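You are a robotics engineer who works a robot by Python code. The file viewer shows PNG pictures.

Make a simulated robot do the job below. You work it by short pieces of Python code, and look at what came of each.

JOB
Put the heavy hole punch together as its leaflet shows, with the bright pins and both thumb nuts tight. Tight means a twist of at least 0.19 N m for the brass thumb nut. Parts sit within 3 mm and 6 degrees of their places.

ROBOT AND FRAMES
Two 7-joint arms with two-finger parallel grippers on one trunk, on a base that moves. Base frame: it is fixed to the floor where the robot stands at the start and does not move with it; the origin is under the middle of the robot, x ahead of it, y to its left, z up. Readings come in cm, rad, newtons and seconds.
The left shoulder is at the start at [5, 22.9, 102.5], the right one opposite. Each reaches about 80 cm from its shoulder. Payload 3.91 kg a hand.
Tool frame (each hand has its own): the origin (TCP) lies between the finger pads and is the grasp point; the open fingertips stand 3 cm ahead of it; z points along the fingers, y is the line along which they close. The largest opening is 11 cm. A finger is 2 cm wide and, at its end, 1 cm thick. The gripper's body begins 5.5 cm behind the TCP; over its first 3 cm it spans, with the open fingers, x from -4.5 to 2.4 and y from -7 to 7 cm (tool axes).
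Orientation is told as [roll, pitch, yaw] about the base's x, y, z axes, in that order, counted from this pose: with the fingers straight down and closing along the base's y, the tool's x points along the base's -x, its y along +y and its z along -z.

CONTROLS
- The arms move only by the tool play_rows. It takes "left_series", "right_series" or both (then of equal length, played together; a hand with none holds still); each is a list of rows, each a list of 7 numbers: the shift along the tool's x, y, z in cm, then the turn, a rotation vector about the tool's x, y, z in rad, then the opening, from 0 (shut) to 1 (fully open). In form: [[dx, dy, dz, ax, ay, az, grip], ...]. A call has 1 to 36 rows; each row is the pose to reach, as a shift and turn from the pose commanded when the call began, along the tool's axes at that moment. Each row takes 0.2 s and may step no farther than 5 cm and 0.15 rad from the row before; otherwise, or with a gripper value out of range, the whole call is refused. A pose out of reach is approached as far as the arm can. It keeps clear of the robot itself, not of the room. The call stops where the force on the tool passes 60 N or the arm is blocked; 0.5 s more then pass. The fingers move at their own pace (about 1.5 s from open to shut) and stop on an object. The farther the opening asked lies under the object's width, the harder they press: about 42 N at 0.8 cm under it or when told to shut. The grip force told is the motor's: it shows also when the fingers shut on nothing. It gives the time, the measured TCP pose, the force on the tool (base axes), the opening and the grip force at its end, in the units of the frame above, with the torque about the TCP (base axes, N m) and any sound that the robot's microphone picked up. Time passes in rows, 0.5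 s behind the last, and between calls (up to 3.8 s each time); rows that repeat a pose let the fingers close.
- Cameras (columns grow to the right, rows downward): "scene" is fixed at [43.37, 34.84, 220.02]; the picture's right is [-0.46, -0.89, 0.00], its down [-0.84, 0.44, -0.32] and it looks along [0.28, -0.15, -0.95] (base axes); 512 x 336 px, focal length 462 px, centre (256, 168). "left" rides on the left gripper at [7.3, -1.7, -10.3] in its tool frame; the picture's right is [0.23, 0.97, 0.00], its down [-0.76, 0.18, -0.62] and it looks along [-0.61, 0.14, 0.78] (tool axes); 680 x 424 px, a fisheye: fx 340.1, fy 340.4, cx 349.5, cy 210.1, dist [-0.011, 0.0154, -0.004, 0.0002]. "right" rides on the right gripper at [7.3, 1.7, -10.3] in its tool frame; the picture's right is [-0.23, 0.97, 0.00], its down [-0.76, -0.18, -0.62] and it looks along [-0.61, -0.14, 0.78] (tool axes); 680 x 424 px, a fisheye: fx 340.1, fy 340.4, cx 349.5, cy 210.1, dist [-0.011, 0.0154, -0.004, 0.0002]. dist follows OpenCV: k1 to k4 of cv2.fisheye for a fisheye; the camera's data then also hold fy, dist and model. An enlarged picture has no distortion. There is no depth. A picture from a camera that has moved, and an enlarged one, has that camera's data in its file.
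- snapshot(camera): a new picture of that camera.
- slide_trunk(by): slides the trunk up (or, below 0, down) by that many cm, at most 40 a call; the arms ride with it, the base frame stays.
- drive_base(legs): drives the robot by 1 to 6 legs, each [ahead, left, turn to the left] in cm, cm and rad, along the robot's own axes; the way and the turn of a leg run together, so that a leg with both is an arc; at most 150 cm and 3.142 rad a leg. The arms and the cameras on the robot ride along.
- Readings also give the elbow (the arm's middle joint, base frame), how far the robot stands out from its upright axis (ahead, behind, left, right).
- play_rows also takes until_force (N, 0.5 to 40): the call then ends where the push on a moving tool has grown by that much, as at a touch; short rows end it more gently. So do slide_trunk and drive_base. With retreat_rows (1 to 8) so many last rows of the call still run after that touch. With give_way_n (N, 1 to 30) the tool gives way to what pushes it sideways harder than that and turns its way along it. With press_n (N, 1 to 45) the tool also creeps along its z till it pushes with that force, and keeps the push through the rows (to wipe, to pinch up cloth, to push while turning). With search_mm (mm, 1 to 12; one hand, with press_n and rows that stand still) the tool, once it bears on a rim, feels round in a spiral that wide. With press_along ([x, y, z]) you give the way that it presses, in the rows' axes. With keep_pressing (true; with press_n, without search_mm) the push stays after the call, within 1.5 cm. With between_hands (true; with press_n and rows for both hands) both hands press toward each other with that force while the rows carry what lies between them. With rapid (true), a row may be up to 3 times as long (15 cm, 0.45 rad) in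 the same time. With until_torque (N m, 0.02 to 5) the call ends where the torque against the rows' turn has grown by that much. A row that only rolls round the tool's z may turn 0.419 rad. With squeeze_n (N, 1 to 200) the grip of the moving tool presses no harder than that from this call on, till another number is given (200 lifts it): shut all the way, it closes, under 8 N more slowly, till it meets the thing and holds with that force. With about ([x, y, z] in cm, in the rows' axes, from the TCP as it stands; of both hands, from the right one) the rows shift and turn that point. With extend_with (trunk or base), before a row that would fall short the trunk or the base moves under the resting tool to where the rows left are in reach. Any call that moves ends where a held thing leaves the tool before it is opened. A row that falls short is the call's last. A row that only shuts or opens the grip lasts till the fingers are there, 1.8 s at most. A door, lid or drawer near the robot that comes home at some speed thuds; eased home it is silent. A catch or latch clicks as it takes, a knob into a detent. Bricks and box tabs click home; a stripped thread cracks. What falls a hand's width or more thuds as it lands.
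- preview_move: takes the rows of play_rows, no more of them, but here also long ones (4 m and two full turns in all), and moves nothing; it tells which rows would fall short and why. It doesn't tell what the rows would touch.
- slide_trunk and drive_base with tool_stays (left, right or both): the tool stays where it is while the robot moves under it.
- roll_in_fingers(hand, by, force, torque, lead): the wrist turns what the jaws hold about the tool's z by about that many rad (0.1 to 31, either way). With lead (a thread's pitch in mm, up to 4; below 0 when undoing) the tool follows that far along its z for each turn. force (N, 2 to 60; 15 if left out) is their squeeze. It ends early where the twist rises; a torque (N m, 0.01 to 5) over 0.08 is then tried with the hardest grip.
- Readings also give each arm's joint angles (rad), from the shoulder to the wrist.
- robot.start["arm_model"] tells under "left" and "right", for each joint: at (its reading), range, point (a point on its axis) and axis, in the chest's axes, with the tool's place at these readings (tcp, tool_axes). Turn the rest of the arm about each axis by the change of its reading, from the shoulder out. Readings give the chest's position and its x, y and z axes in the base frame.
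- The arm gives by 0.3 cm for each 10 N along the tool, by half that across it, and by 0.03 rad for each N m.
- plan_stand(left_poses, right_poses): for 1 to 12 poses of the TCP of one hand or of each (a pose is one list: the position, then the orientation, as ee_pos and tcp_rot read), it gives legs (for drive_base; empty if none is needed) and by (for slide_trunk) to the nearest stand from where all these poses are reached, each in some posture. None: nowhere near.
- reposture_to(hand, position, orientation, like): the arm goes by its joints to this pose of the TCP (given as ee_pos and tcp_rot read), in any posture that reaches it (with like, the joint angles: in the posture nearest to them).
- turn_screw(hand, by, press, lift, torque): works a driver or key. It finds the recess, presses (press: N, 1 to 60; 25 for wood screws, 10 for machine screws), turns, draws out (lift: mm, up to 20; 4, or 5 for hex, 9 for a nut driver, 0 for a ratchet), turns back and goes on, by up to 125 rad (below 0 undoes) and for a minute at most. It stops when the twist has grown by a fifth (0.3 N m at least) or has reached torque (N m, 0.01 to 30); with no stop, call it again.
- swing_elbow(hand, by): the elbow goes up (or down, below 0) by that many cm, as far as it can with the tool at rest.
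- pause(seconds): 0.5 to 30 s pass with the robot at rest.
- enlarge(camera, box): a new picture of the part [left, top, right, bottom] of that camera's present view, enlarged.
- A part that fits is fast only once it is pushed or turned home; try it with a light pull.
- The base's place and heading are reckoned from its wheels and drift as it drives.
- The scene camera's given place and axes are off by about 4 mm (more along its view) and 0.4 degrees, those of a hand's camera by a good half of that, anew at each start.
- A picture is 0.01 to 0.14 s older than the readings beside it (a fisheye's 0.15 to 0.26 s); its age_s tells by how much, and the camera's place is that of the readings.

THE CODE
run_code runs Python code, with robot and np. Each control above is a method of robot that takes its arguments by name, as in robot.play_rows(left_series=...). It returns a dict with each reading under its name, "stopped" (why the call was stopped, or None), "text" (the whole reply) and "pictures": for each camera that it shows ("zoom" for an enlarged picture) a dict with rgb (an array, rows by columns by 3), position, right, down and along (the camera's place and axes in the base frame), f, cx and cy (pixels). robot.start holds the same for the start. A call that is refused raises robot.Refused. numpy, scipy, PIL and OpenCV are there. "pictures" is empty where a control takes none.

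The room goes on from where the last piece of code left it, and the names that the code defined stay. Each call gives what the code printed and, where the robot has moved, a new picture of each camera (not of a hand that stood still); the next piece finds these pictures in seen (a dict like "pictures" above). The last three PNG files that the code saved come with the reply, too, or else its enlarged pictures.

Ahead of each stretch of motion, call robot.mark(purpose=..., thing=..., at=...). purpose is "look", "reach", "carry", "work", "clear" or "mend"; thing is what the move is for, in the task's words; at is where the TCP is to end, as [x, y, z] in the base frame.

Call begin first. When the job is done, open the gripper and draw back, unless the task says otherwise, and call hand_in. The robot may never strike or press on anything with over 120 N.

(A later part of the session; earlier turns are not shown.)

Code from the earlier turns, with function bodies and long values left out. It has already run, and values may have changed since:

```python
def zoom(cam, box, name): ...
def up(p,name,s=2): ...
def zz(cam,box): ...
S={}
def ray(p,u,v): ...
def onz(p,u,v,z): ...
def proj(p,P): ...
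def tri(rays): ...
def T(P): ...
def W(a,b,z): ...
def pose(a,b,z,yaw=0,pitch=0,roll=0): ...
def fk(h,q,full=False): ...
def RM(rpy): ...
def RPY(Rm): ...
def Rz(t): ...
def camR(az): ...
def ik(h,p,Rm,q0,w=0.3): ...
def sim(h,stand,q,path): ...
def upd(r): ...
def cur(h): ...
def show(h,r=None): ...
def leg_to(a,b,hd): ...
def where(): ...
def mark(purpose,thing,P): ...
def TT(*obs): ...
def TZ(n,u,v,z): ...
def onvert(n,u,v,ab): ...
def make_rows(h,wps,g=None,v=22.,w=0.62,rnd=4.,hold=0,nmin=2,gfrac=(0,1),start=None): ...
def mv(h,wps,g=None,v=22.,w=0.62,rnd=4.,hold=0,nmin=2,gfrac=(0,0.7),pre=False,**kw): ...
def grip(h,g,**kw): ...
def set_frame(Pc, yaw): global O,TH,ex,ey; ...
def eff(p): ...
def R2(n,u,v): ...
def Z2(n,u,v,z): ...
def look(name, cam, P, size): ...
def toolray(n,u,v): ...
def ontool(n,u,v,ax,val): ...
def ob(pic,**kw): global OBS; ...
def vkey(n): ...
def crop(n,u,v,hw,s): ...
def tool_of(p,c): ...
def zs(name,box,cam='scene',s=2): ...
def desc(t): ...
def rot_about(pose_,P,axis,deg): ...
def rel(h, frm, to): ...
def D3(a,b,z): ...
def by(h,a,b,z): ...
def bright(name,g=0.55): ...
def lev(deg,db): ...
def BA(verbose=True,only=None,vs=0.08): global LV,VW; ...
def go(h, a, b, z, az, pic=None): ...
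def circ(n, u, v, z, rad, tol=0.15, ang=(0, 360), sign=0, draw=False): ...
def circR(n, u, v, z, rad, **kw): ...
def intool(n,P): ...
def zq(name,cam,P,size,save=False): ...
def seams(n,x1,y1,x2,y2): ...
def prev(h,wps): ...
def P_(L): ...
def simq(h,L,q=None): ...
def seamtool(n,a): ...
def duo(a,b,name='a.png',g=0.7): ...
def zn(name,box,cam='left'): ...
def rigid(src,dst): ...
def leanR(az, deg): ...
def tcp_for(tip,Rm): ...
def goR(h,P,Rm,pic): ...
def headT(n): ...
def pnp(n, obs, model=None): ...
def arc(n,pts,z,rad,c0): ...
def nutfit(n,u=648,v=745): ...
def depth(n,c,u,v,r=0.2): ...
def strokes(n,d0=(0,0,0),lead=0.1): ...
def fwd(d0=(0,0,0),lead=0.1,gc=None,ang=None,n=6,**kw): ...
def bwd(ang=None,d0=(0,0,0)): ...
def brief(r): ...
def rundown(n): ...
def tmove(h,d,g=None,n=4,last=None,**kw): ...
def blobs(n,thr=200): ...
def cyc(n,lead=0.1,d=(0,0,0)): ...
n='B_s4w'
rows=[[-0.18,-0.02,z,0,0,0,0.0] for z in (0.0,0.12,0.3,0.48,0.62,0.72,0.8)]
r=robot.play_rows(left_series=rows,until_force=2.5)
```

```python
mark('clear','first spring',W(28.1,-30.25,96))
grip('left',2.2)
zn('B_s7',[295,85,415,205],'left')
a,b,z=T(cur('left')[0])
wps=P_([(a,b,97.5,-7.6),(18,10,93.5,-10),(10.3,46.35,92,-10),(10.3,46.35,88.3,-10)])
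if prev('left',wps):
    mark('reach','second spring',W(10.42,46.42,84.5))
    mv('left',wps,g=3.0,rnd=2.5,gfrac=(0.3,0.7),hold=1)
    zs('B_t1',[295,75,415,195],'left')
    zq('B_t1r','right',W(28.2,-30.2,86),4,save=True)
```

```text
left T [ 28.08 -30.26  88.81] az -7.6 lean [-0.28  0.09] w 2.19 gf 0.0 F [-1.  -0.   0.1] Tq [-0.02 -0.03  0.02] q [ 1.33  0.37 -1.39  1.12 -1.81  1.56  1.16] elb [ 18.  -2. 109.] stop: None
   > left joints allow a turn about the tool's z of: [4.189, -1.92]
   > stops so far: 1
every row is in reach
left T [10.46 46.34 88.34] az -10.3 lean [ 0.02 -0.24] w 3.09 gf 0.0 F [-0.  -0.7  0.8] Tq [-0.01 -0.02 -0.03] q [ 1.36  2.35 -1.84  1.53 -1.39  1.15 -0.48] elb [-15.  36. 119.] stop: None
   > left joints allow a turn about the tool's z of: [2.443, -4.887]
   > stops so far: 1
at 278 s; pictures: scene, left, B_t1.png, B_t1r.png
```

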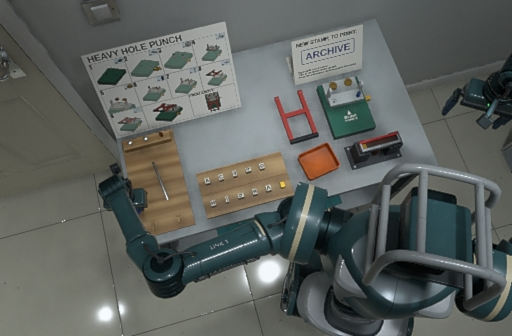

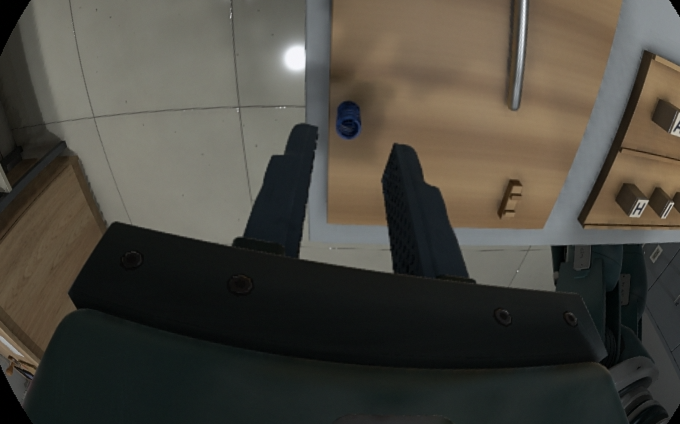

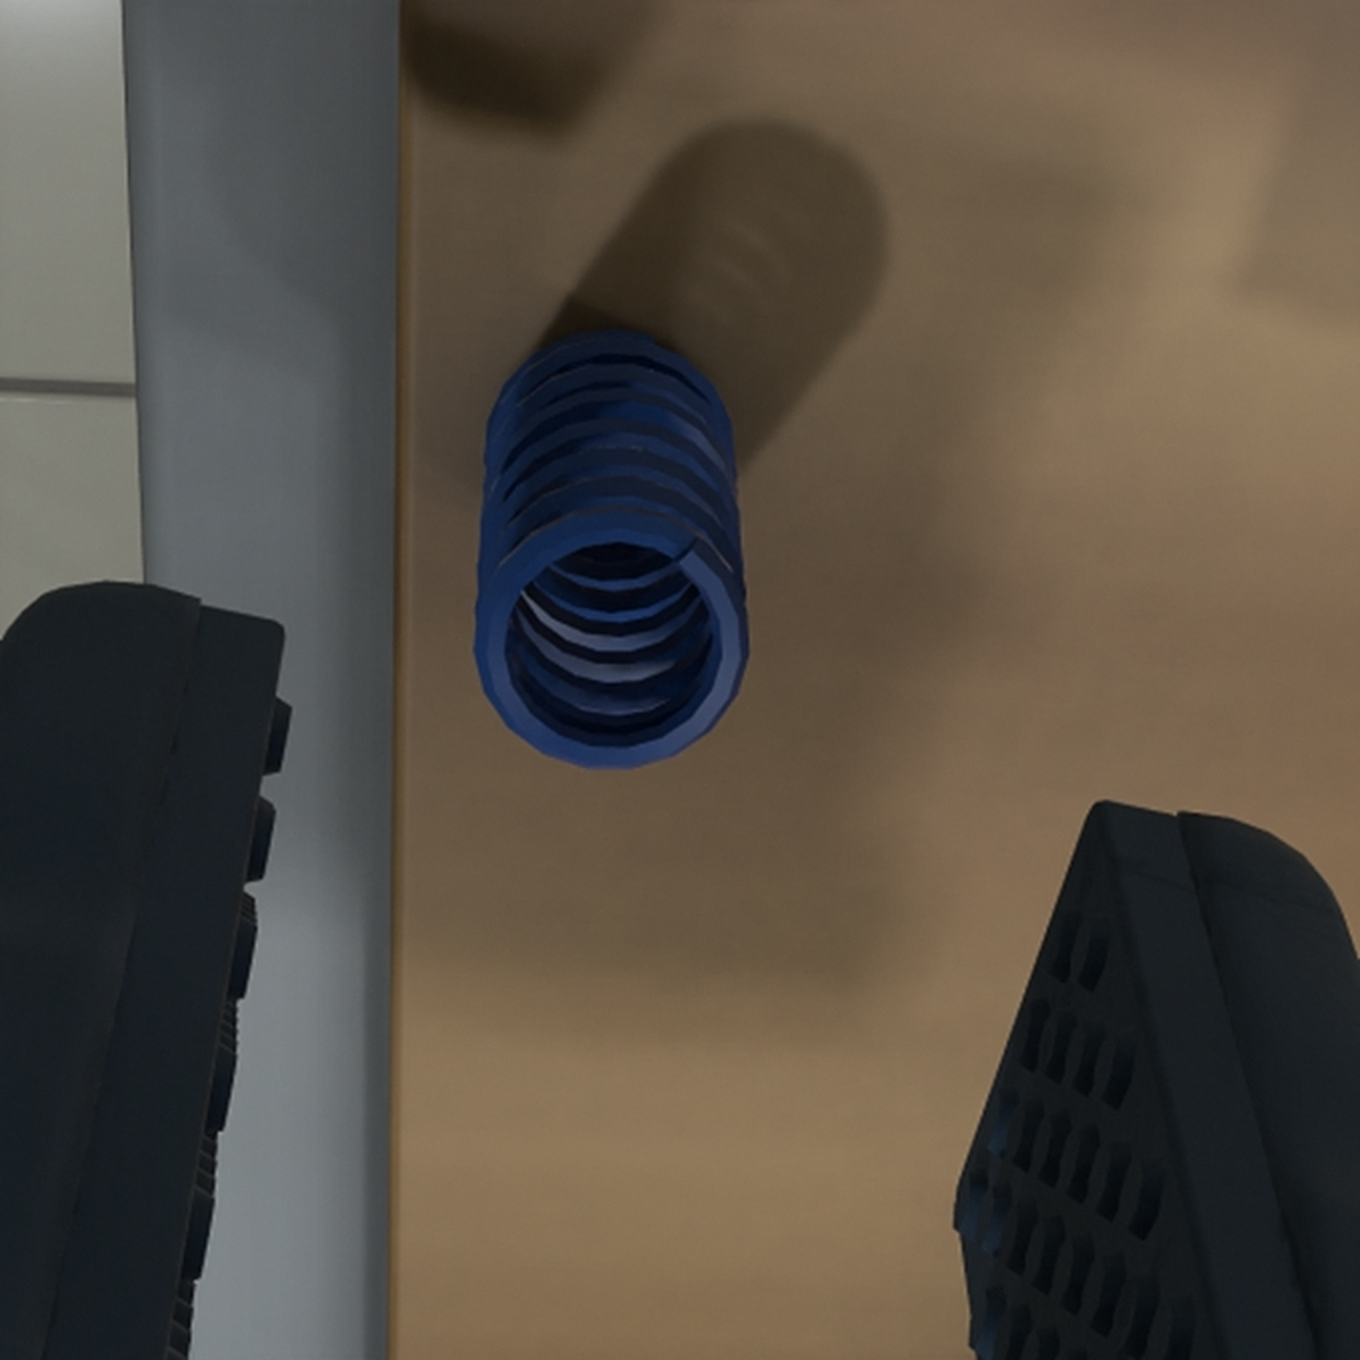

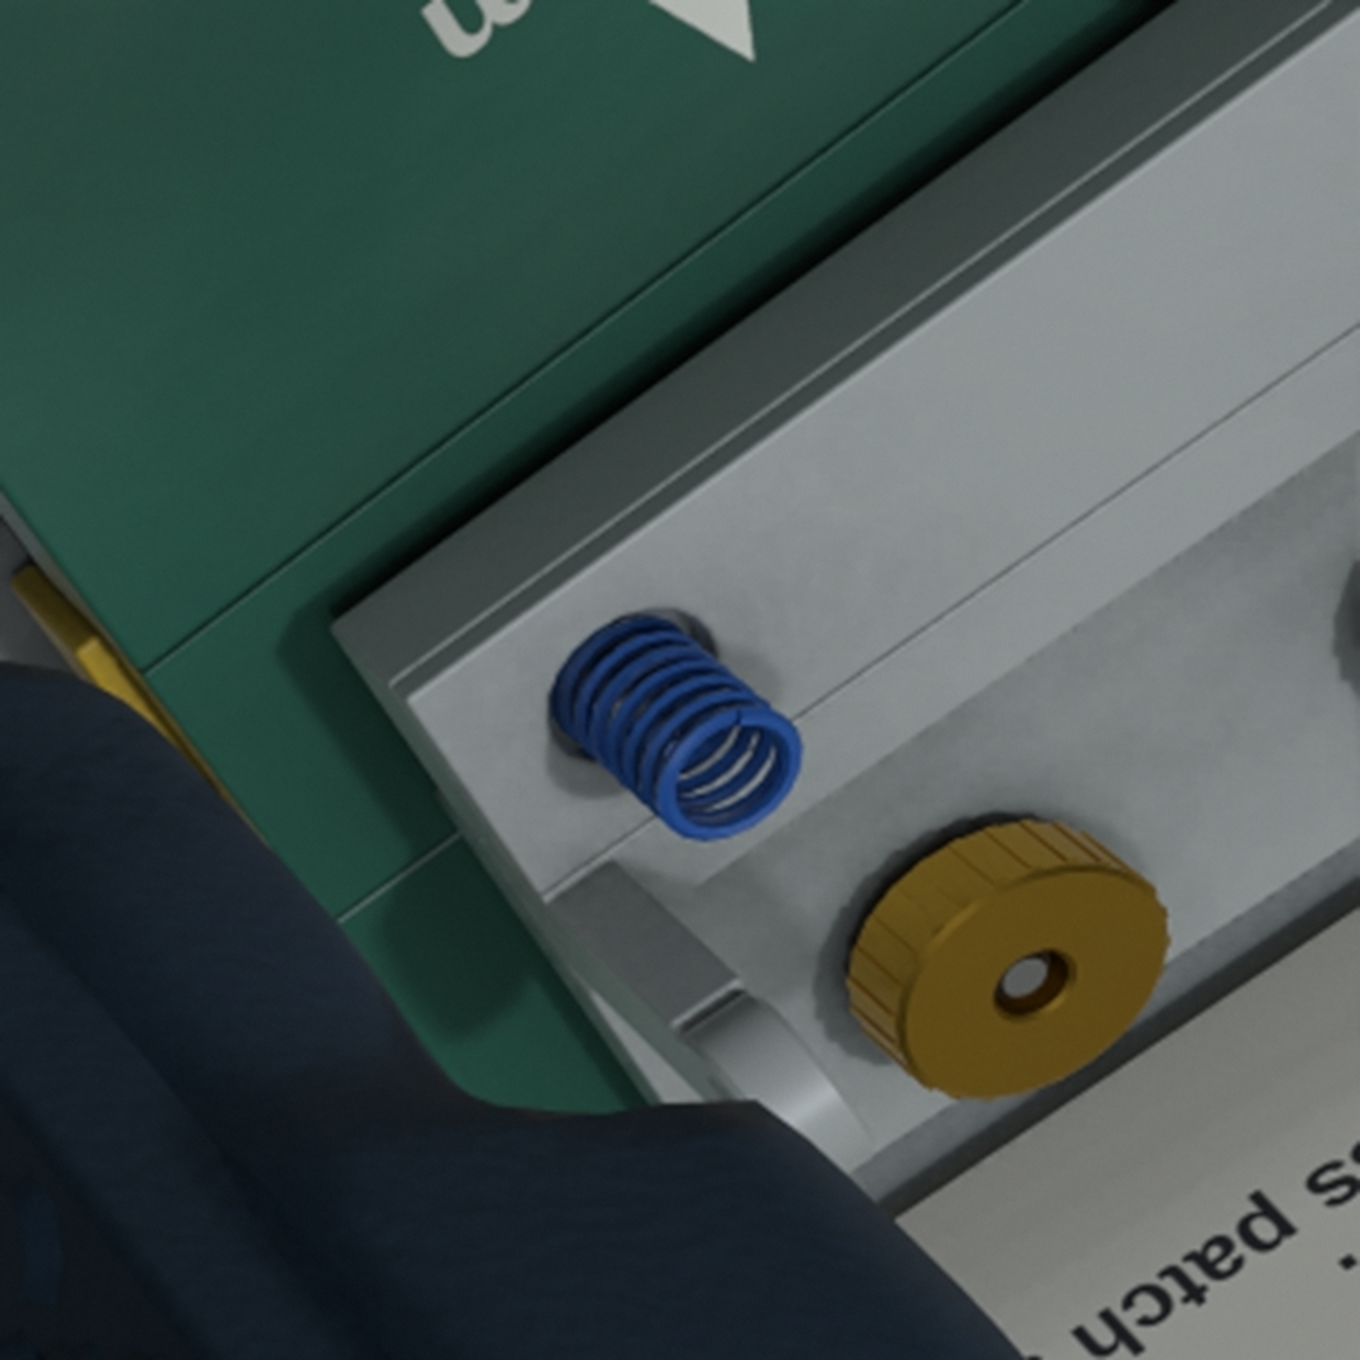

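```python
c=ontool('B_t1',611,647,2,5.45); print(c, np.linalg.norm(ontool('B_t1',474,645,2,5.45)-ontool('B_t1',749,647,2,5.45)))
tmove('left',(c[0]-0.08,c[1]-0.04,3.9),g=2.4,n=5,last=0,squeeze_n=12)
zs('B_t2',[295,85,415,205],'left')
```

```text
[ 0.029 -0.135  5.45 ] 1.26353000866026
left T [10.37 46.53 84.35] az -10.1 lean [ 0.04 -0.12] w 1.23 gf 10.5 F [ 0.5 -0.2  0.3] Tq [-0.    0.01 -0.02] q [ 1.41  2.3  -1.97  1.48 -1.39  1.06 -0.49] elb [-14.  36. 118.] stop: None
   > left joints allow a turn about the tool's z of: [2.443, -4.887]
   > stops so far: 1
at 281 s; pictures: scene, left, B_t2.png
```

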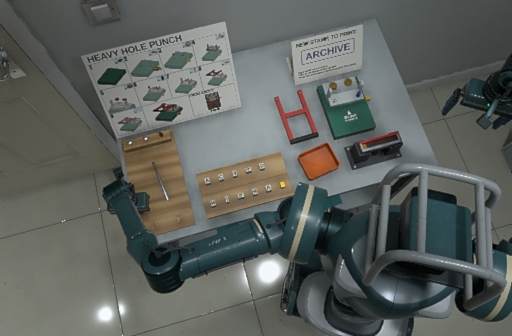

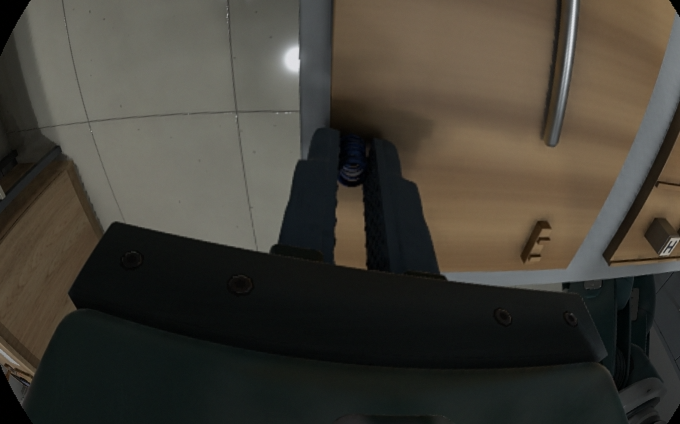

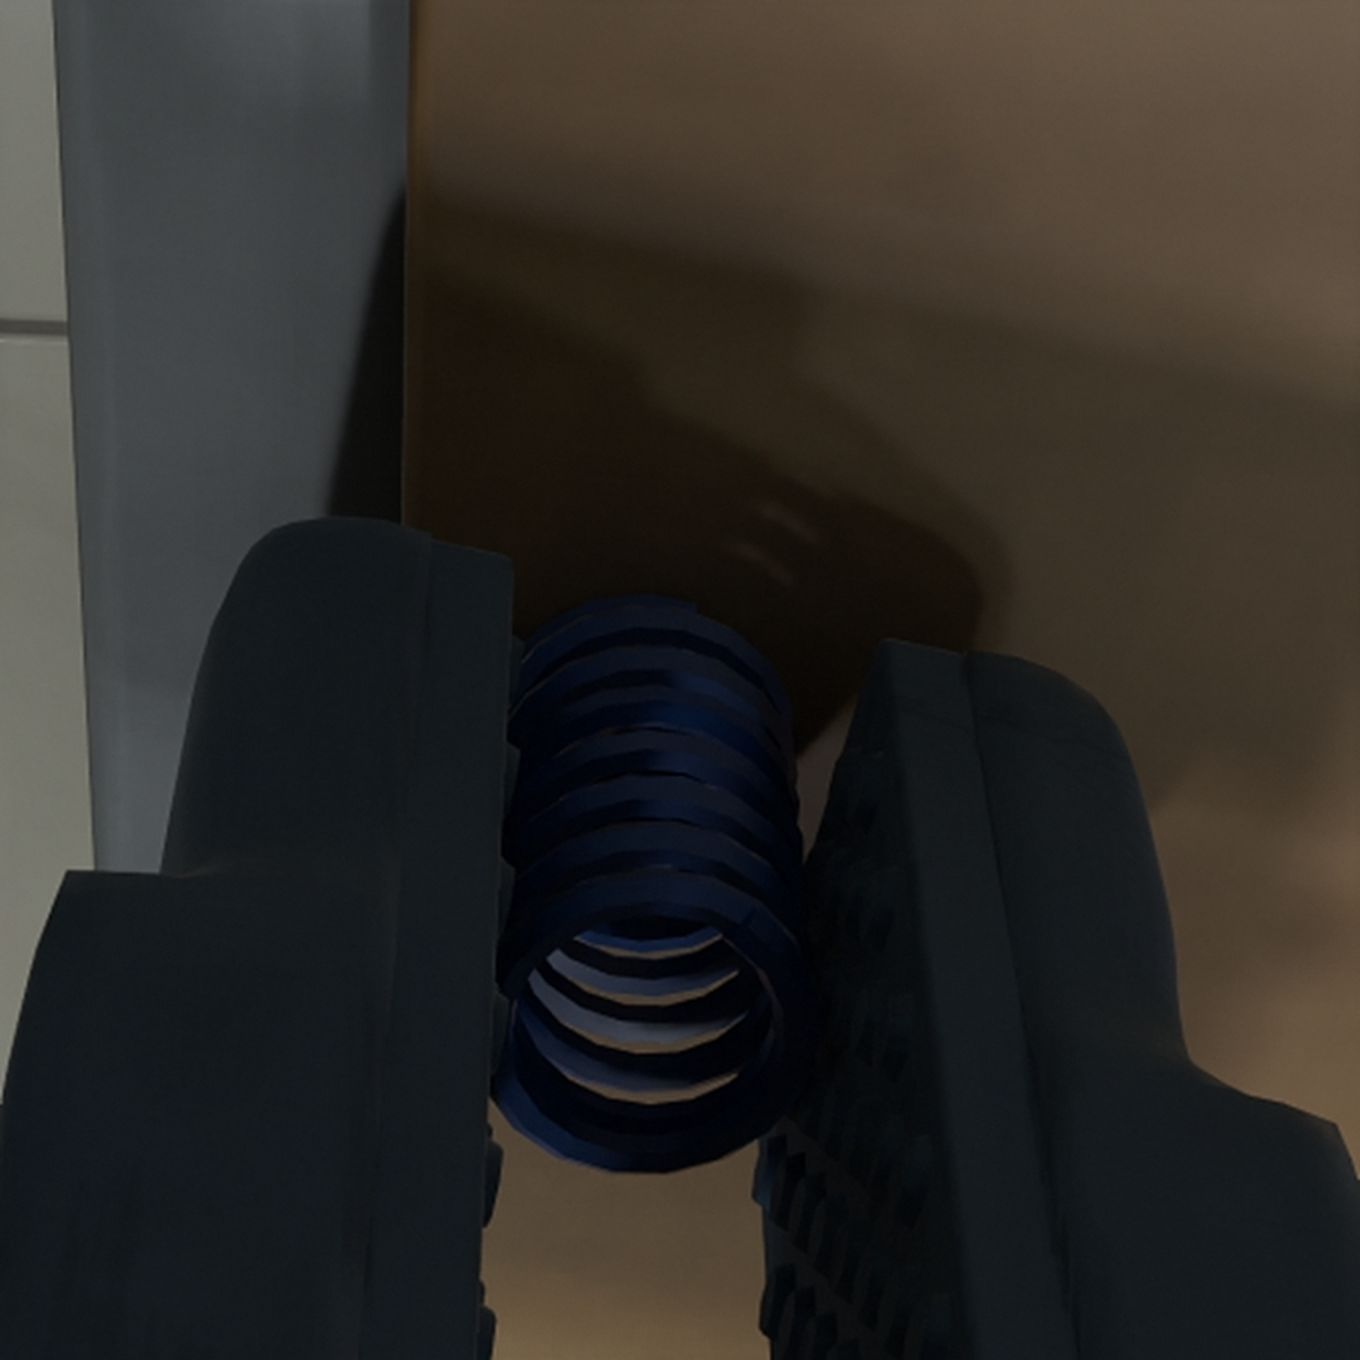

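```python
wps=P_([(10.4,46.5,91,-10),(18,10,94,-5),(28.05,-22.3,97,2),(28.05,-22.3,92.3,2)])
if prev('left',wps):
    mark('carry','second spring',W(28.2,-22.25,89))
    mv('left',wps,rnd=2.5,hold=1)
    zs('B_t3',[295,85,415,205],'left')
    zs('B_t3w',[230,20,550,260],'left')
```

```text
every row is in reach
left T [ 28.07 -22.39  92.11] az 2.2 lean [0.1  0.35] w 1.24 gf 9.9 F [-0.3  0.5  0. ] Tq [-0.01  0.03 -0.02] q [ 1.32  0.64 -1.31  1.44 -1.78  1.66  1.38] elb [ 19.   6. 109.] stop: None
   > left joints allow a turn about the tool's z of: [4.363, -1.571]
   > stops so far: 1
at 286 s; pictures: scene, left, B_t3.png, B_t3w.png
```

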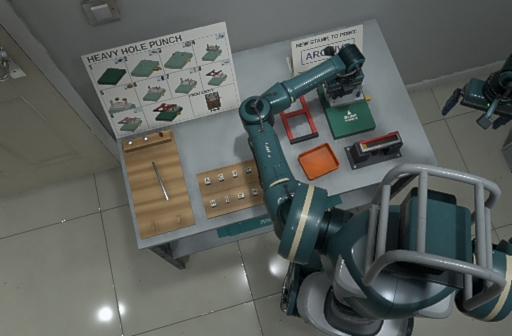

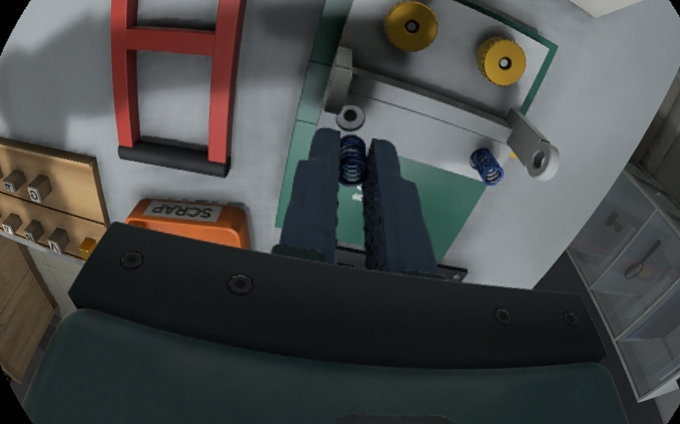

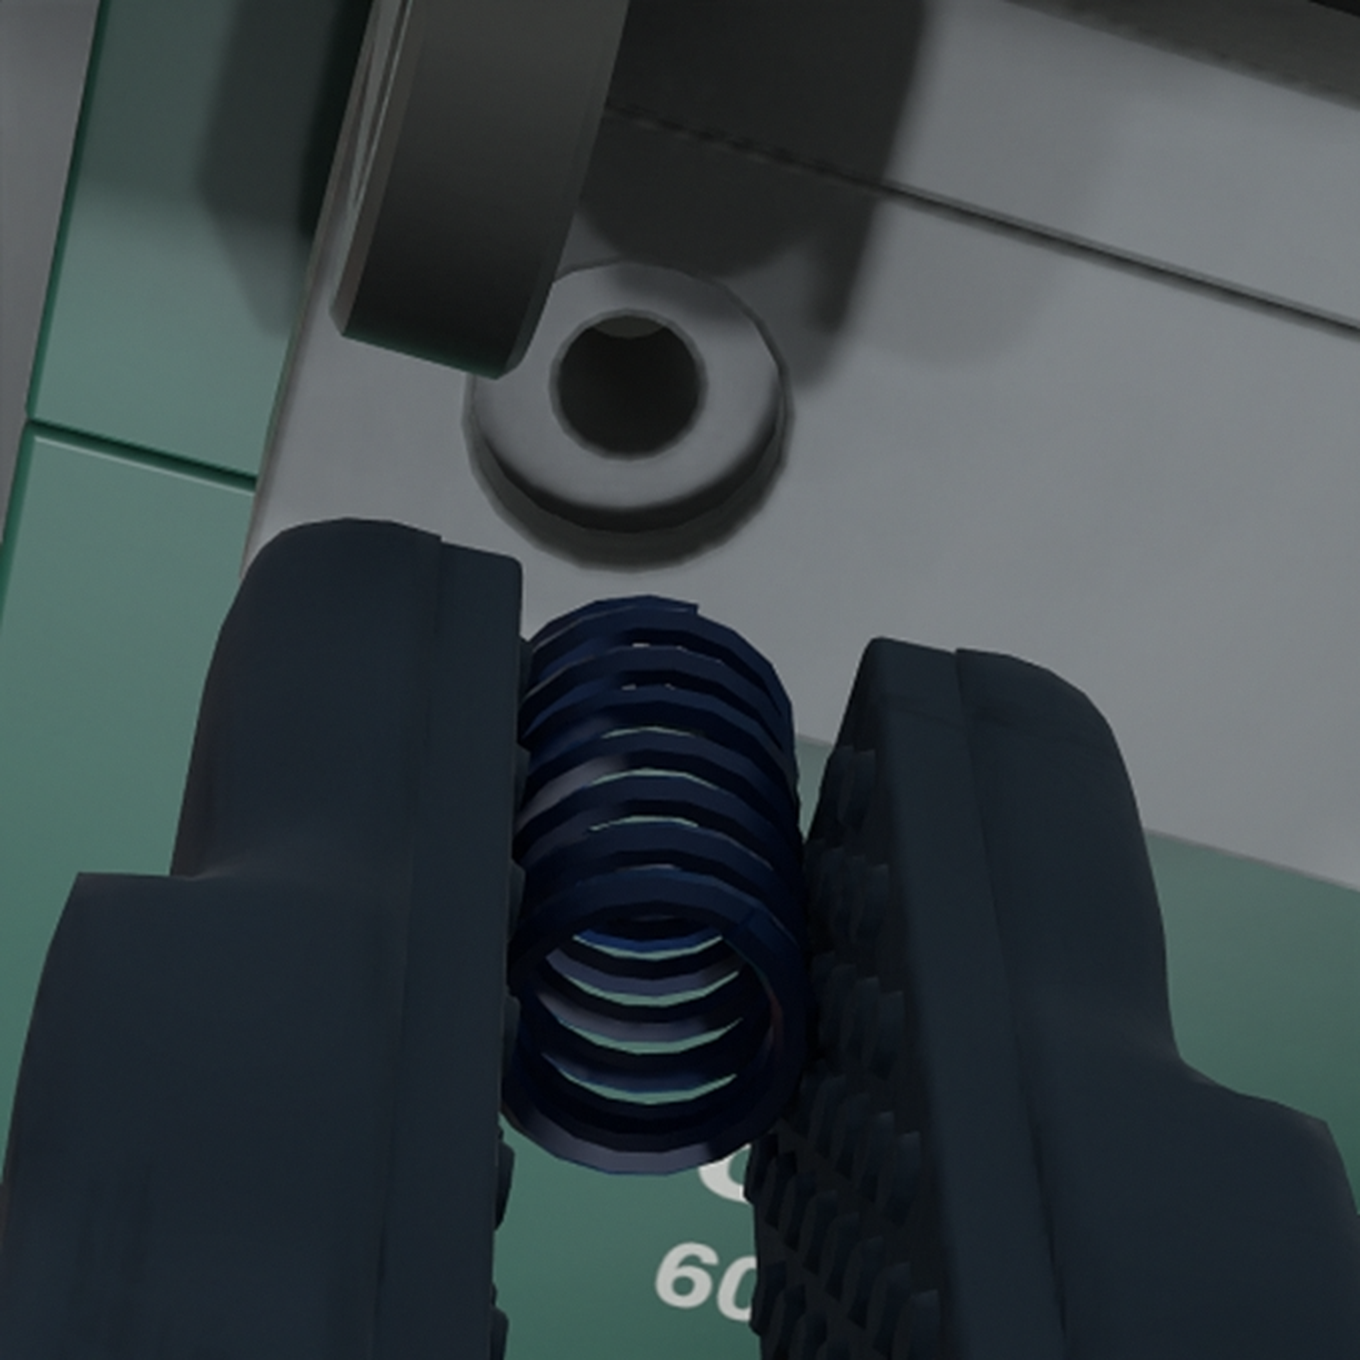

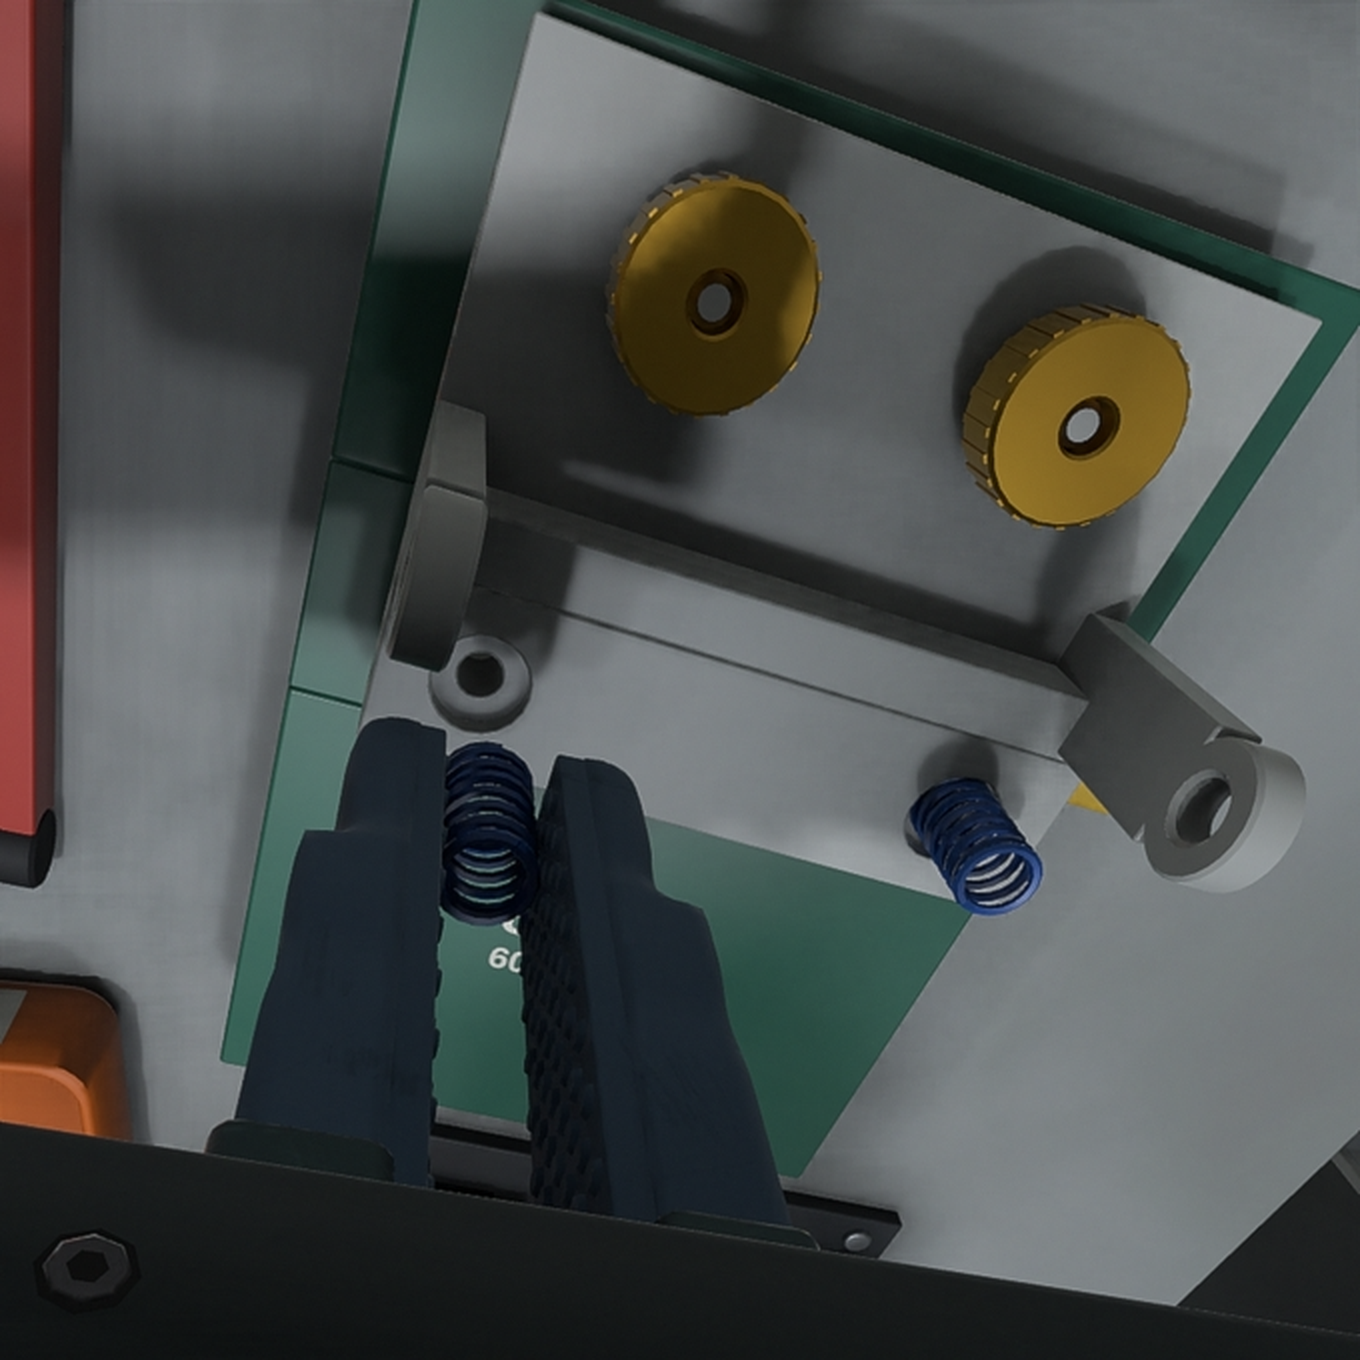

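```python
from scipy.optimize import brentq
def zfit(n,p,q,d,lo=83,hi=92): return brentq(lambda z:np.linalg.norm(TZ(n,*p,z)-TZ(n,*q,z))-d,lo,hi)
z=zfit('B_t3w',(714,302),(1083,425),5.2); print(z)
c=intool('B_t3',W(*TZ('B_t3',629,415,z-0.03))); print(c,np.linalg.norm(TZ('B_t3',463,415,z)-TZ('B_t3',795,415,z)))
d=c-np.array([-0.125,0.05,3.85]); print(d)
tmove('left',(d[0]-0.04,d[1],d[2]-0.35),n=5)
zs('B_t4',[295,85,415,205],'left')
zq('B_t4r','right',W(28.2,-22.25,86),4,save=True)
```

```text
85.61025893966705
[ 0.052 -0.055  6.73 ] 1.592507592030141
[ 0.177 -0.105  2.88 ]
left T [ 28.5 -22.2  89.6] az 2.2 lean [-0.01  0.23] w 1.24 gf 9.6 F [-1.1  0.3 -0.4] Tq [0.01 0.02 0.06] q [ 1.28  0.64 -1.33  1.42 -1.81  1.61  1.36] elb [ 19.   7. 108.] stop: None
   > left joints allow a turn about the tool's z of: [4.363, -1.745]
   > stops so far: 1
at 287 s; pictures: scene, left, B_t4.png, B_t4r.png
```

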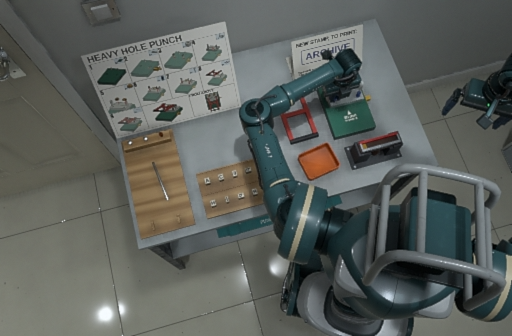

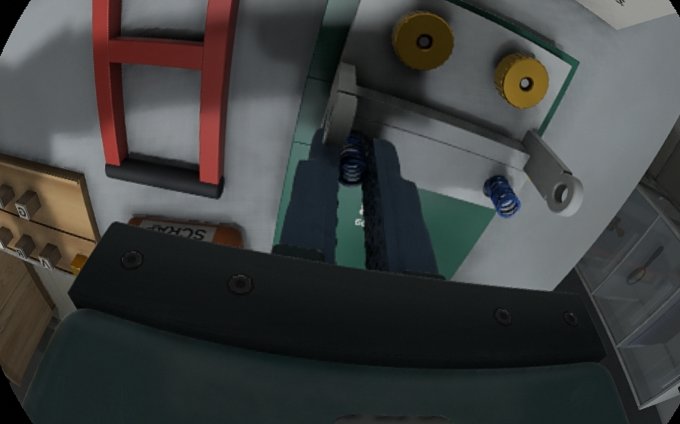

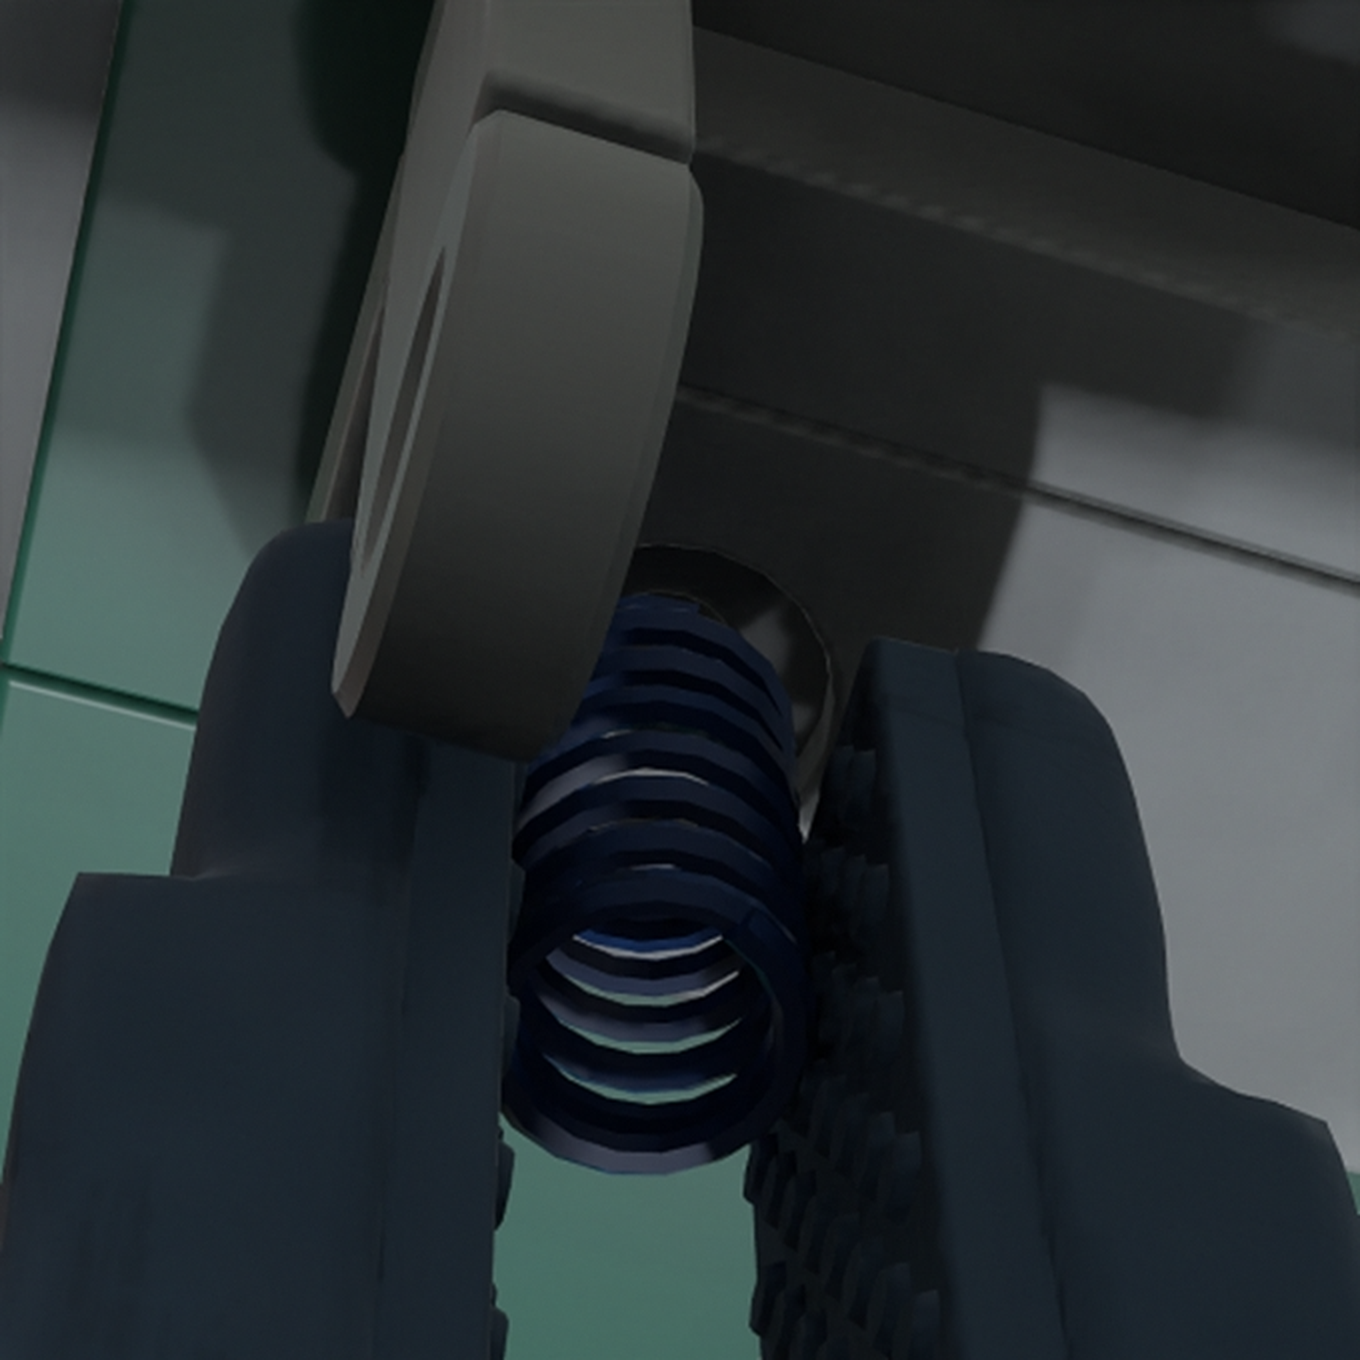

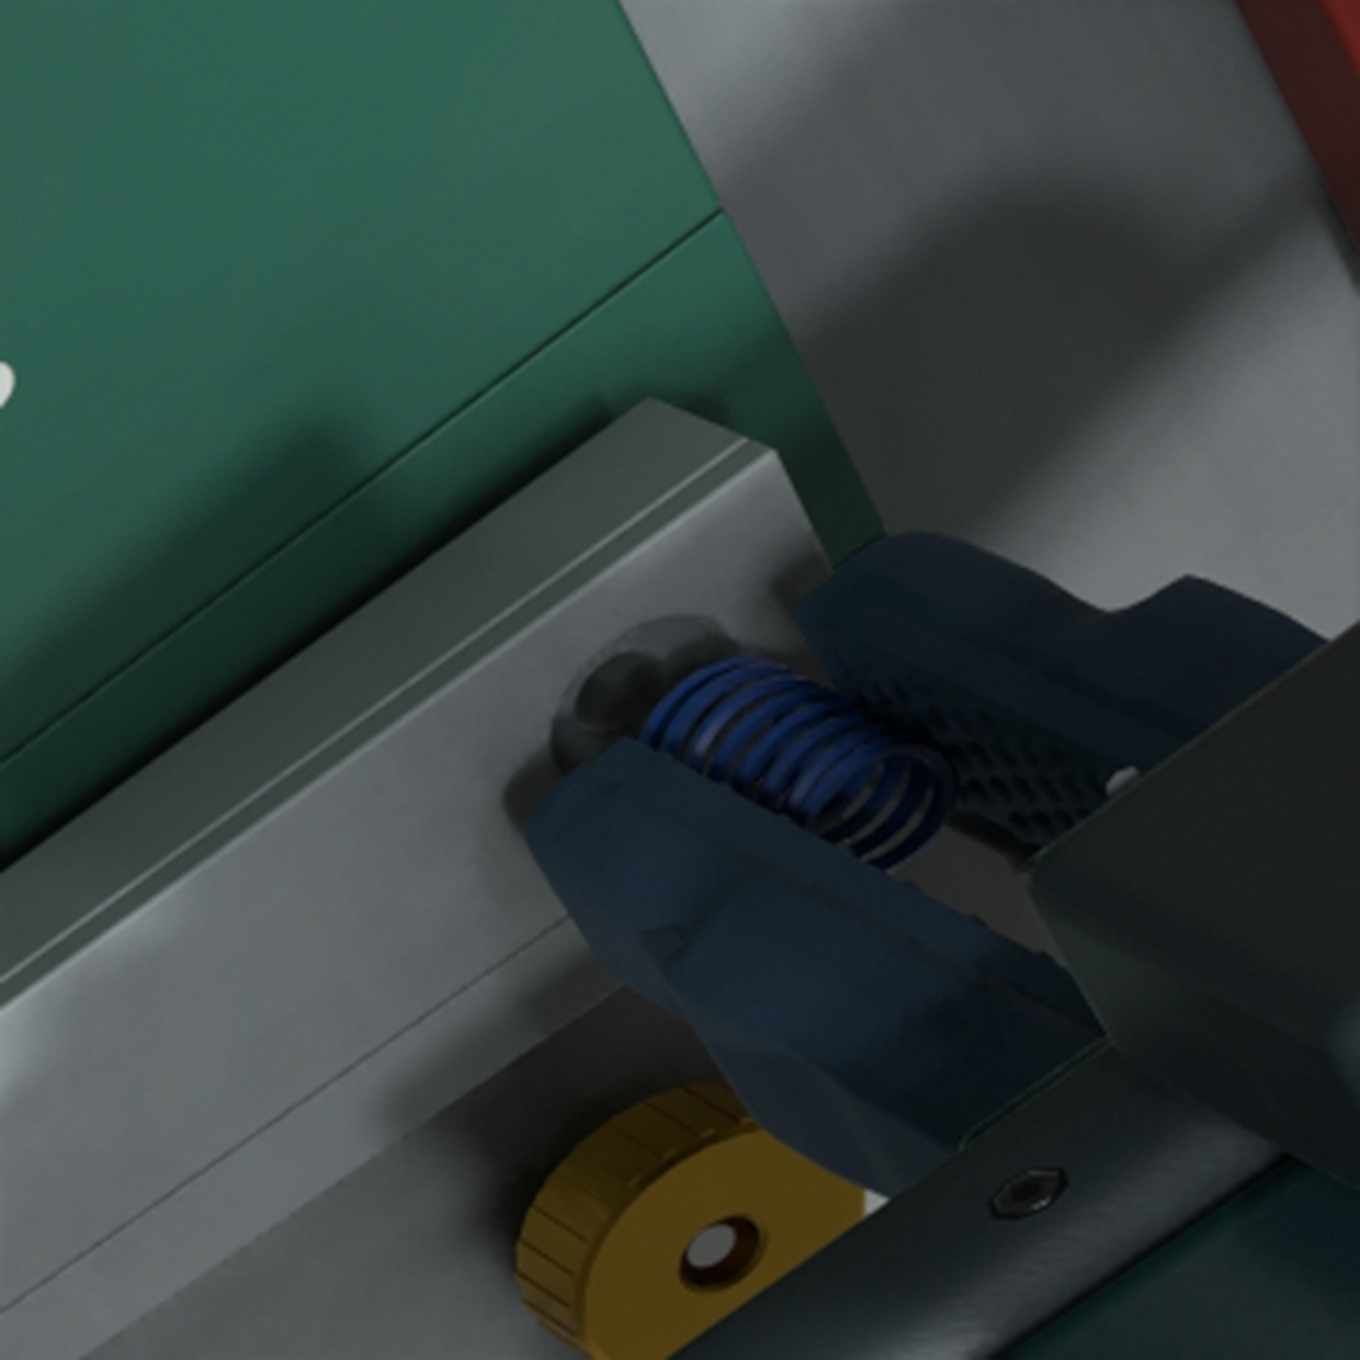

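```python
rows=[[-0.175,0.13,z,0,0,0,0.0] for z in (0.1,0.3,0.5,0.68,0.82,0.94,1.05,1.15)]
r=robot.play_rows(left_series=rows,until_force=2.5); upd(r); show('left',r)
zs('B_t5',[295,85,415,205],'left')
zq('B_t5r','right',W(28.2,-22.25,86),4,save=True)
```

```text
left T [ 28.12 -22.26  88.81] az 2.2 lean [0.11 0.23] w 1.24 gf 9.5 F [-0.   0.1  0. ] Tq [-0.01  0.01  0.  ] q [ 1.26  0.64 -1.33  1.43 -1.82  1.59  1.37] elb [ 19.   6. 108.] stop: stopped in row 8 (left hand): the force on the tool changed by as much as was asked; the commanded pose now lies on the row's line, as far along as the tool got
   > left joints allow a turn about the tool's z of: [4.363, -1.92]
   > stops so far: 1
   > stopped in row 8 (left hand): the force on the tool changed by as much as was asked; the commanded pose now lies on the row's line, as far along as the tool got
at 289 s; pictures: scene, left, B_t5.png, B_t5r.png
```

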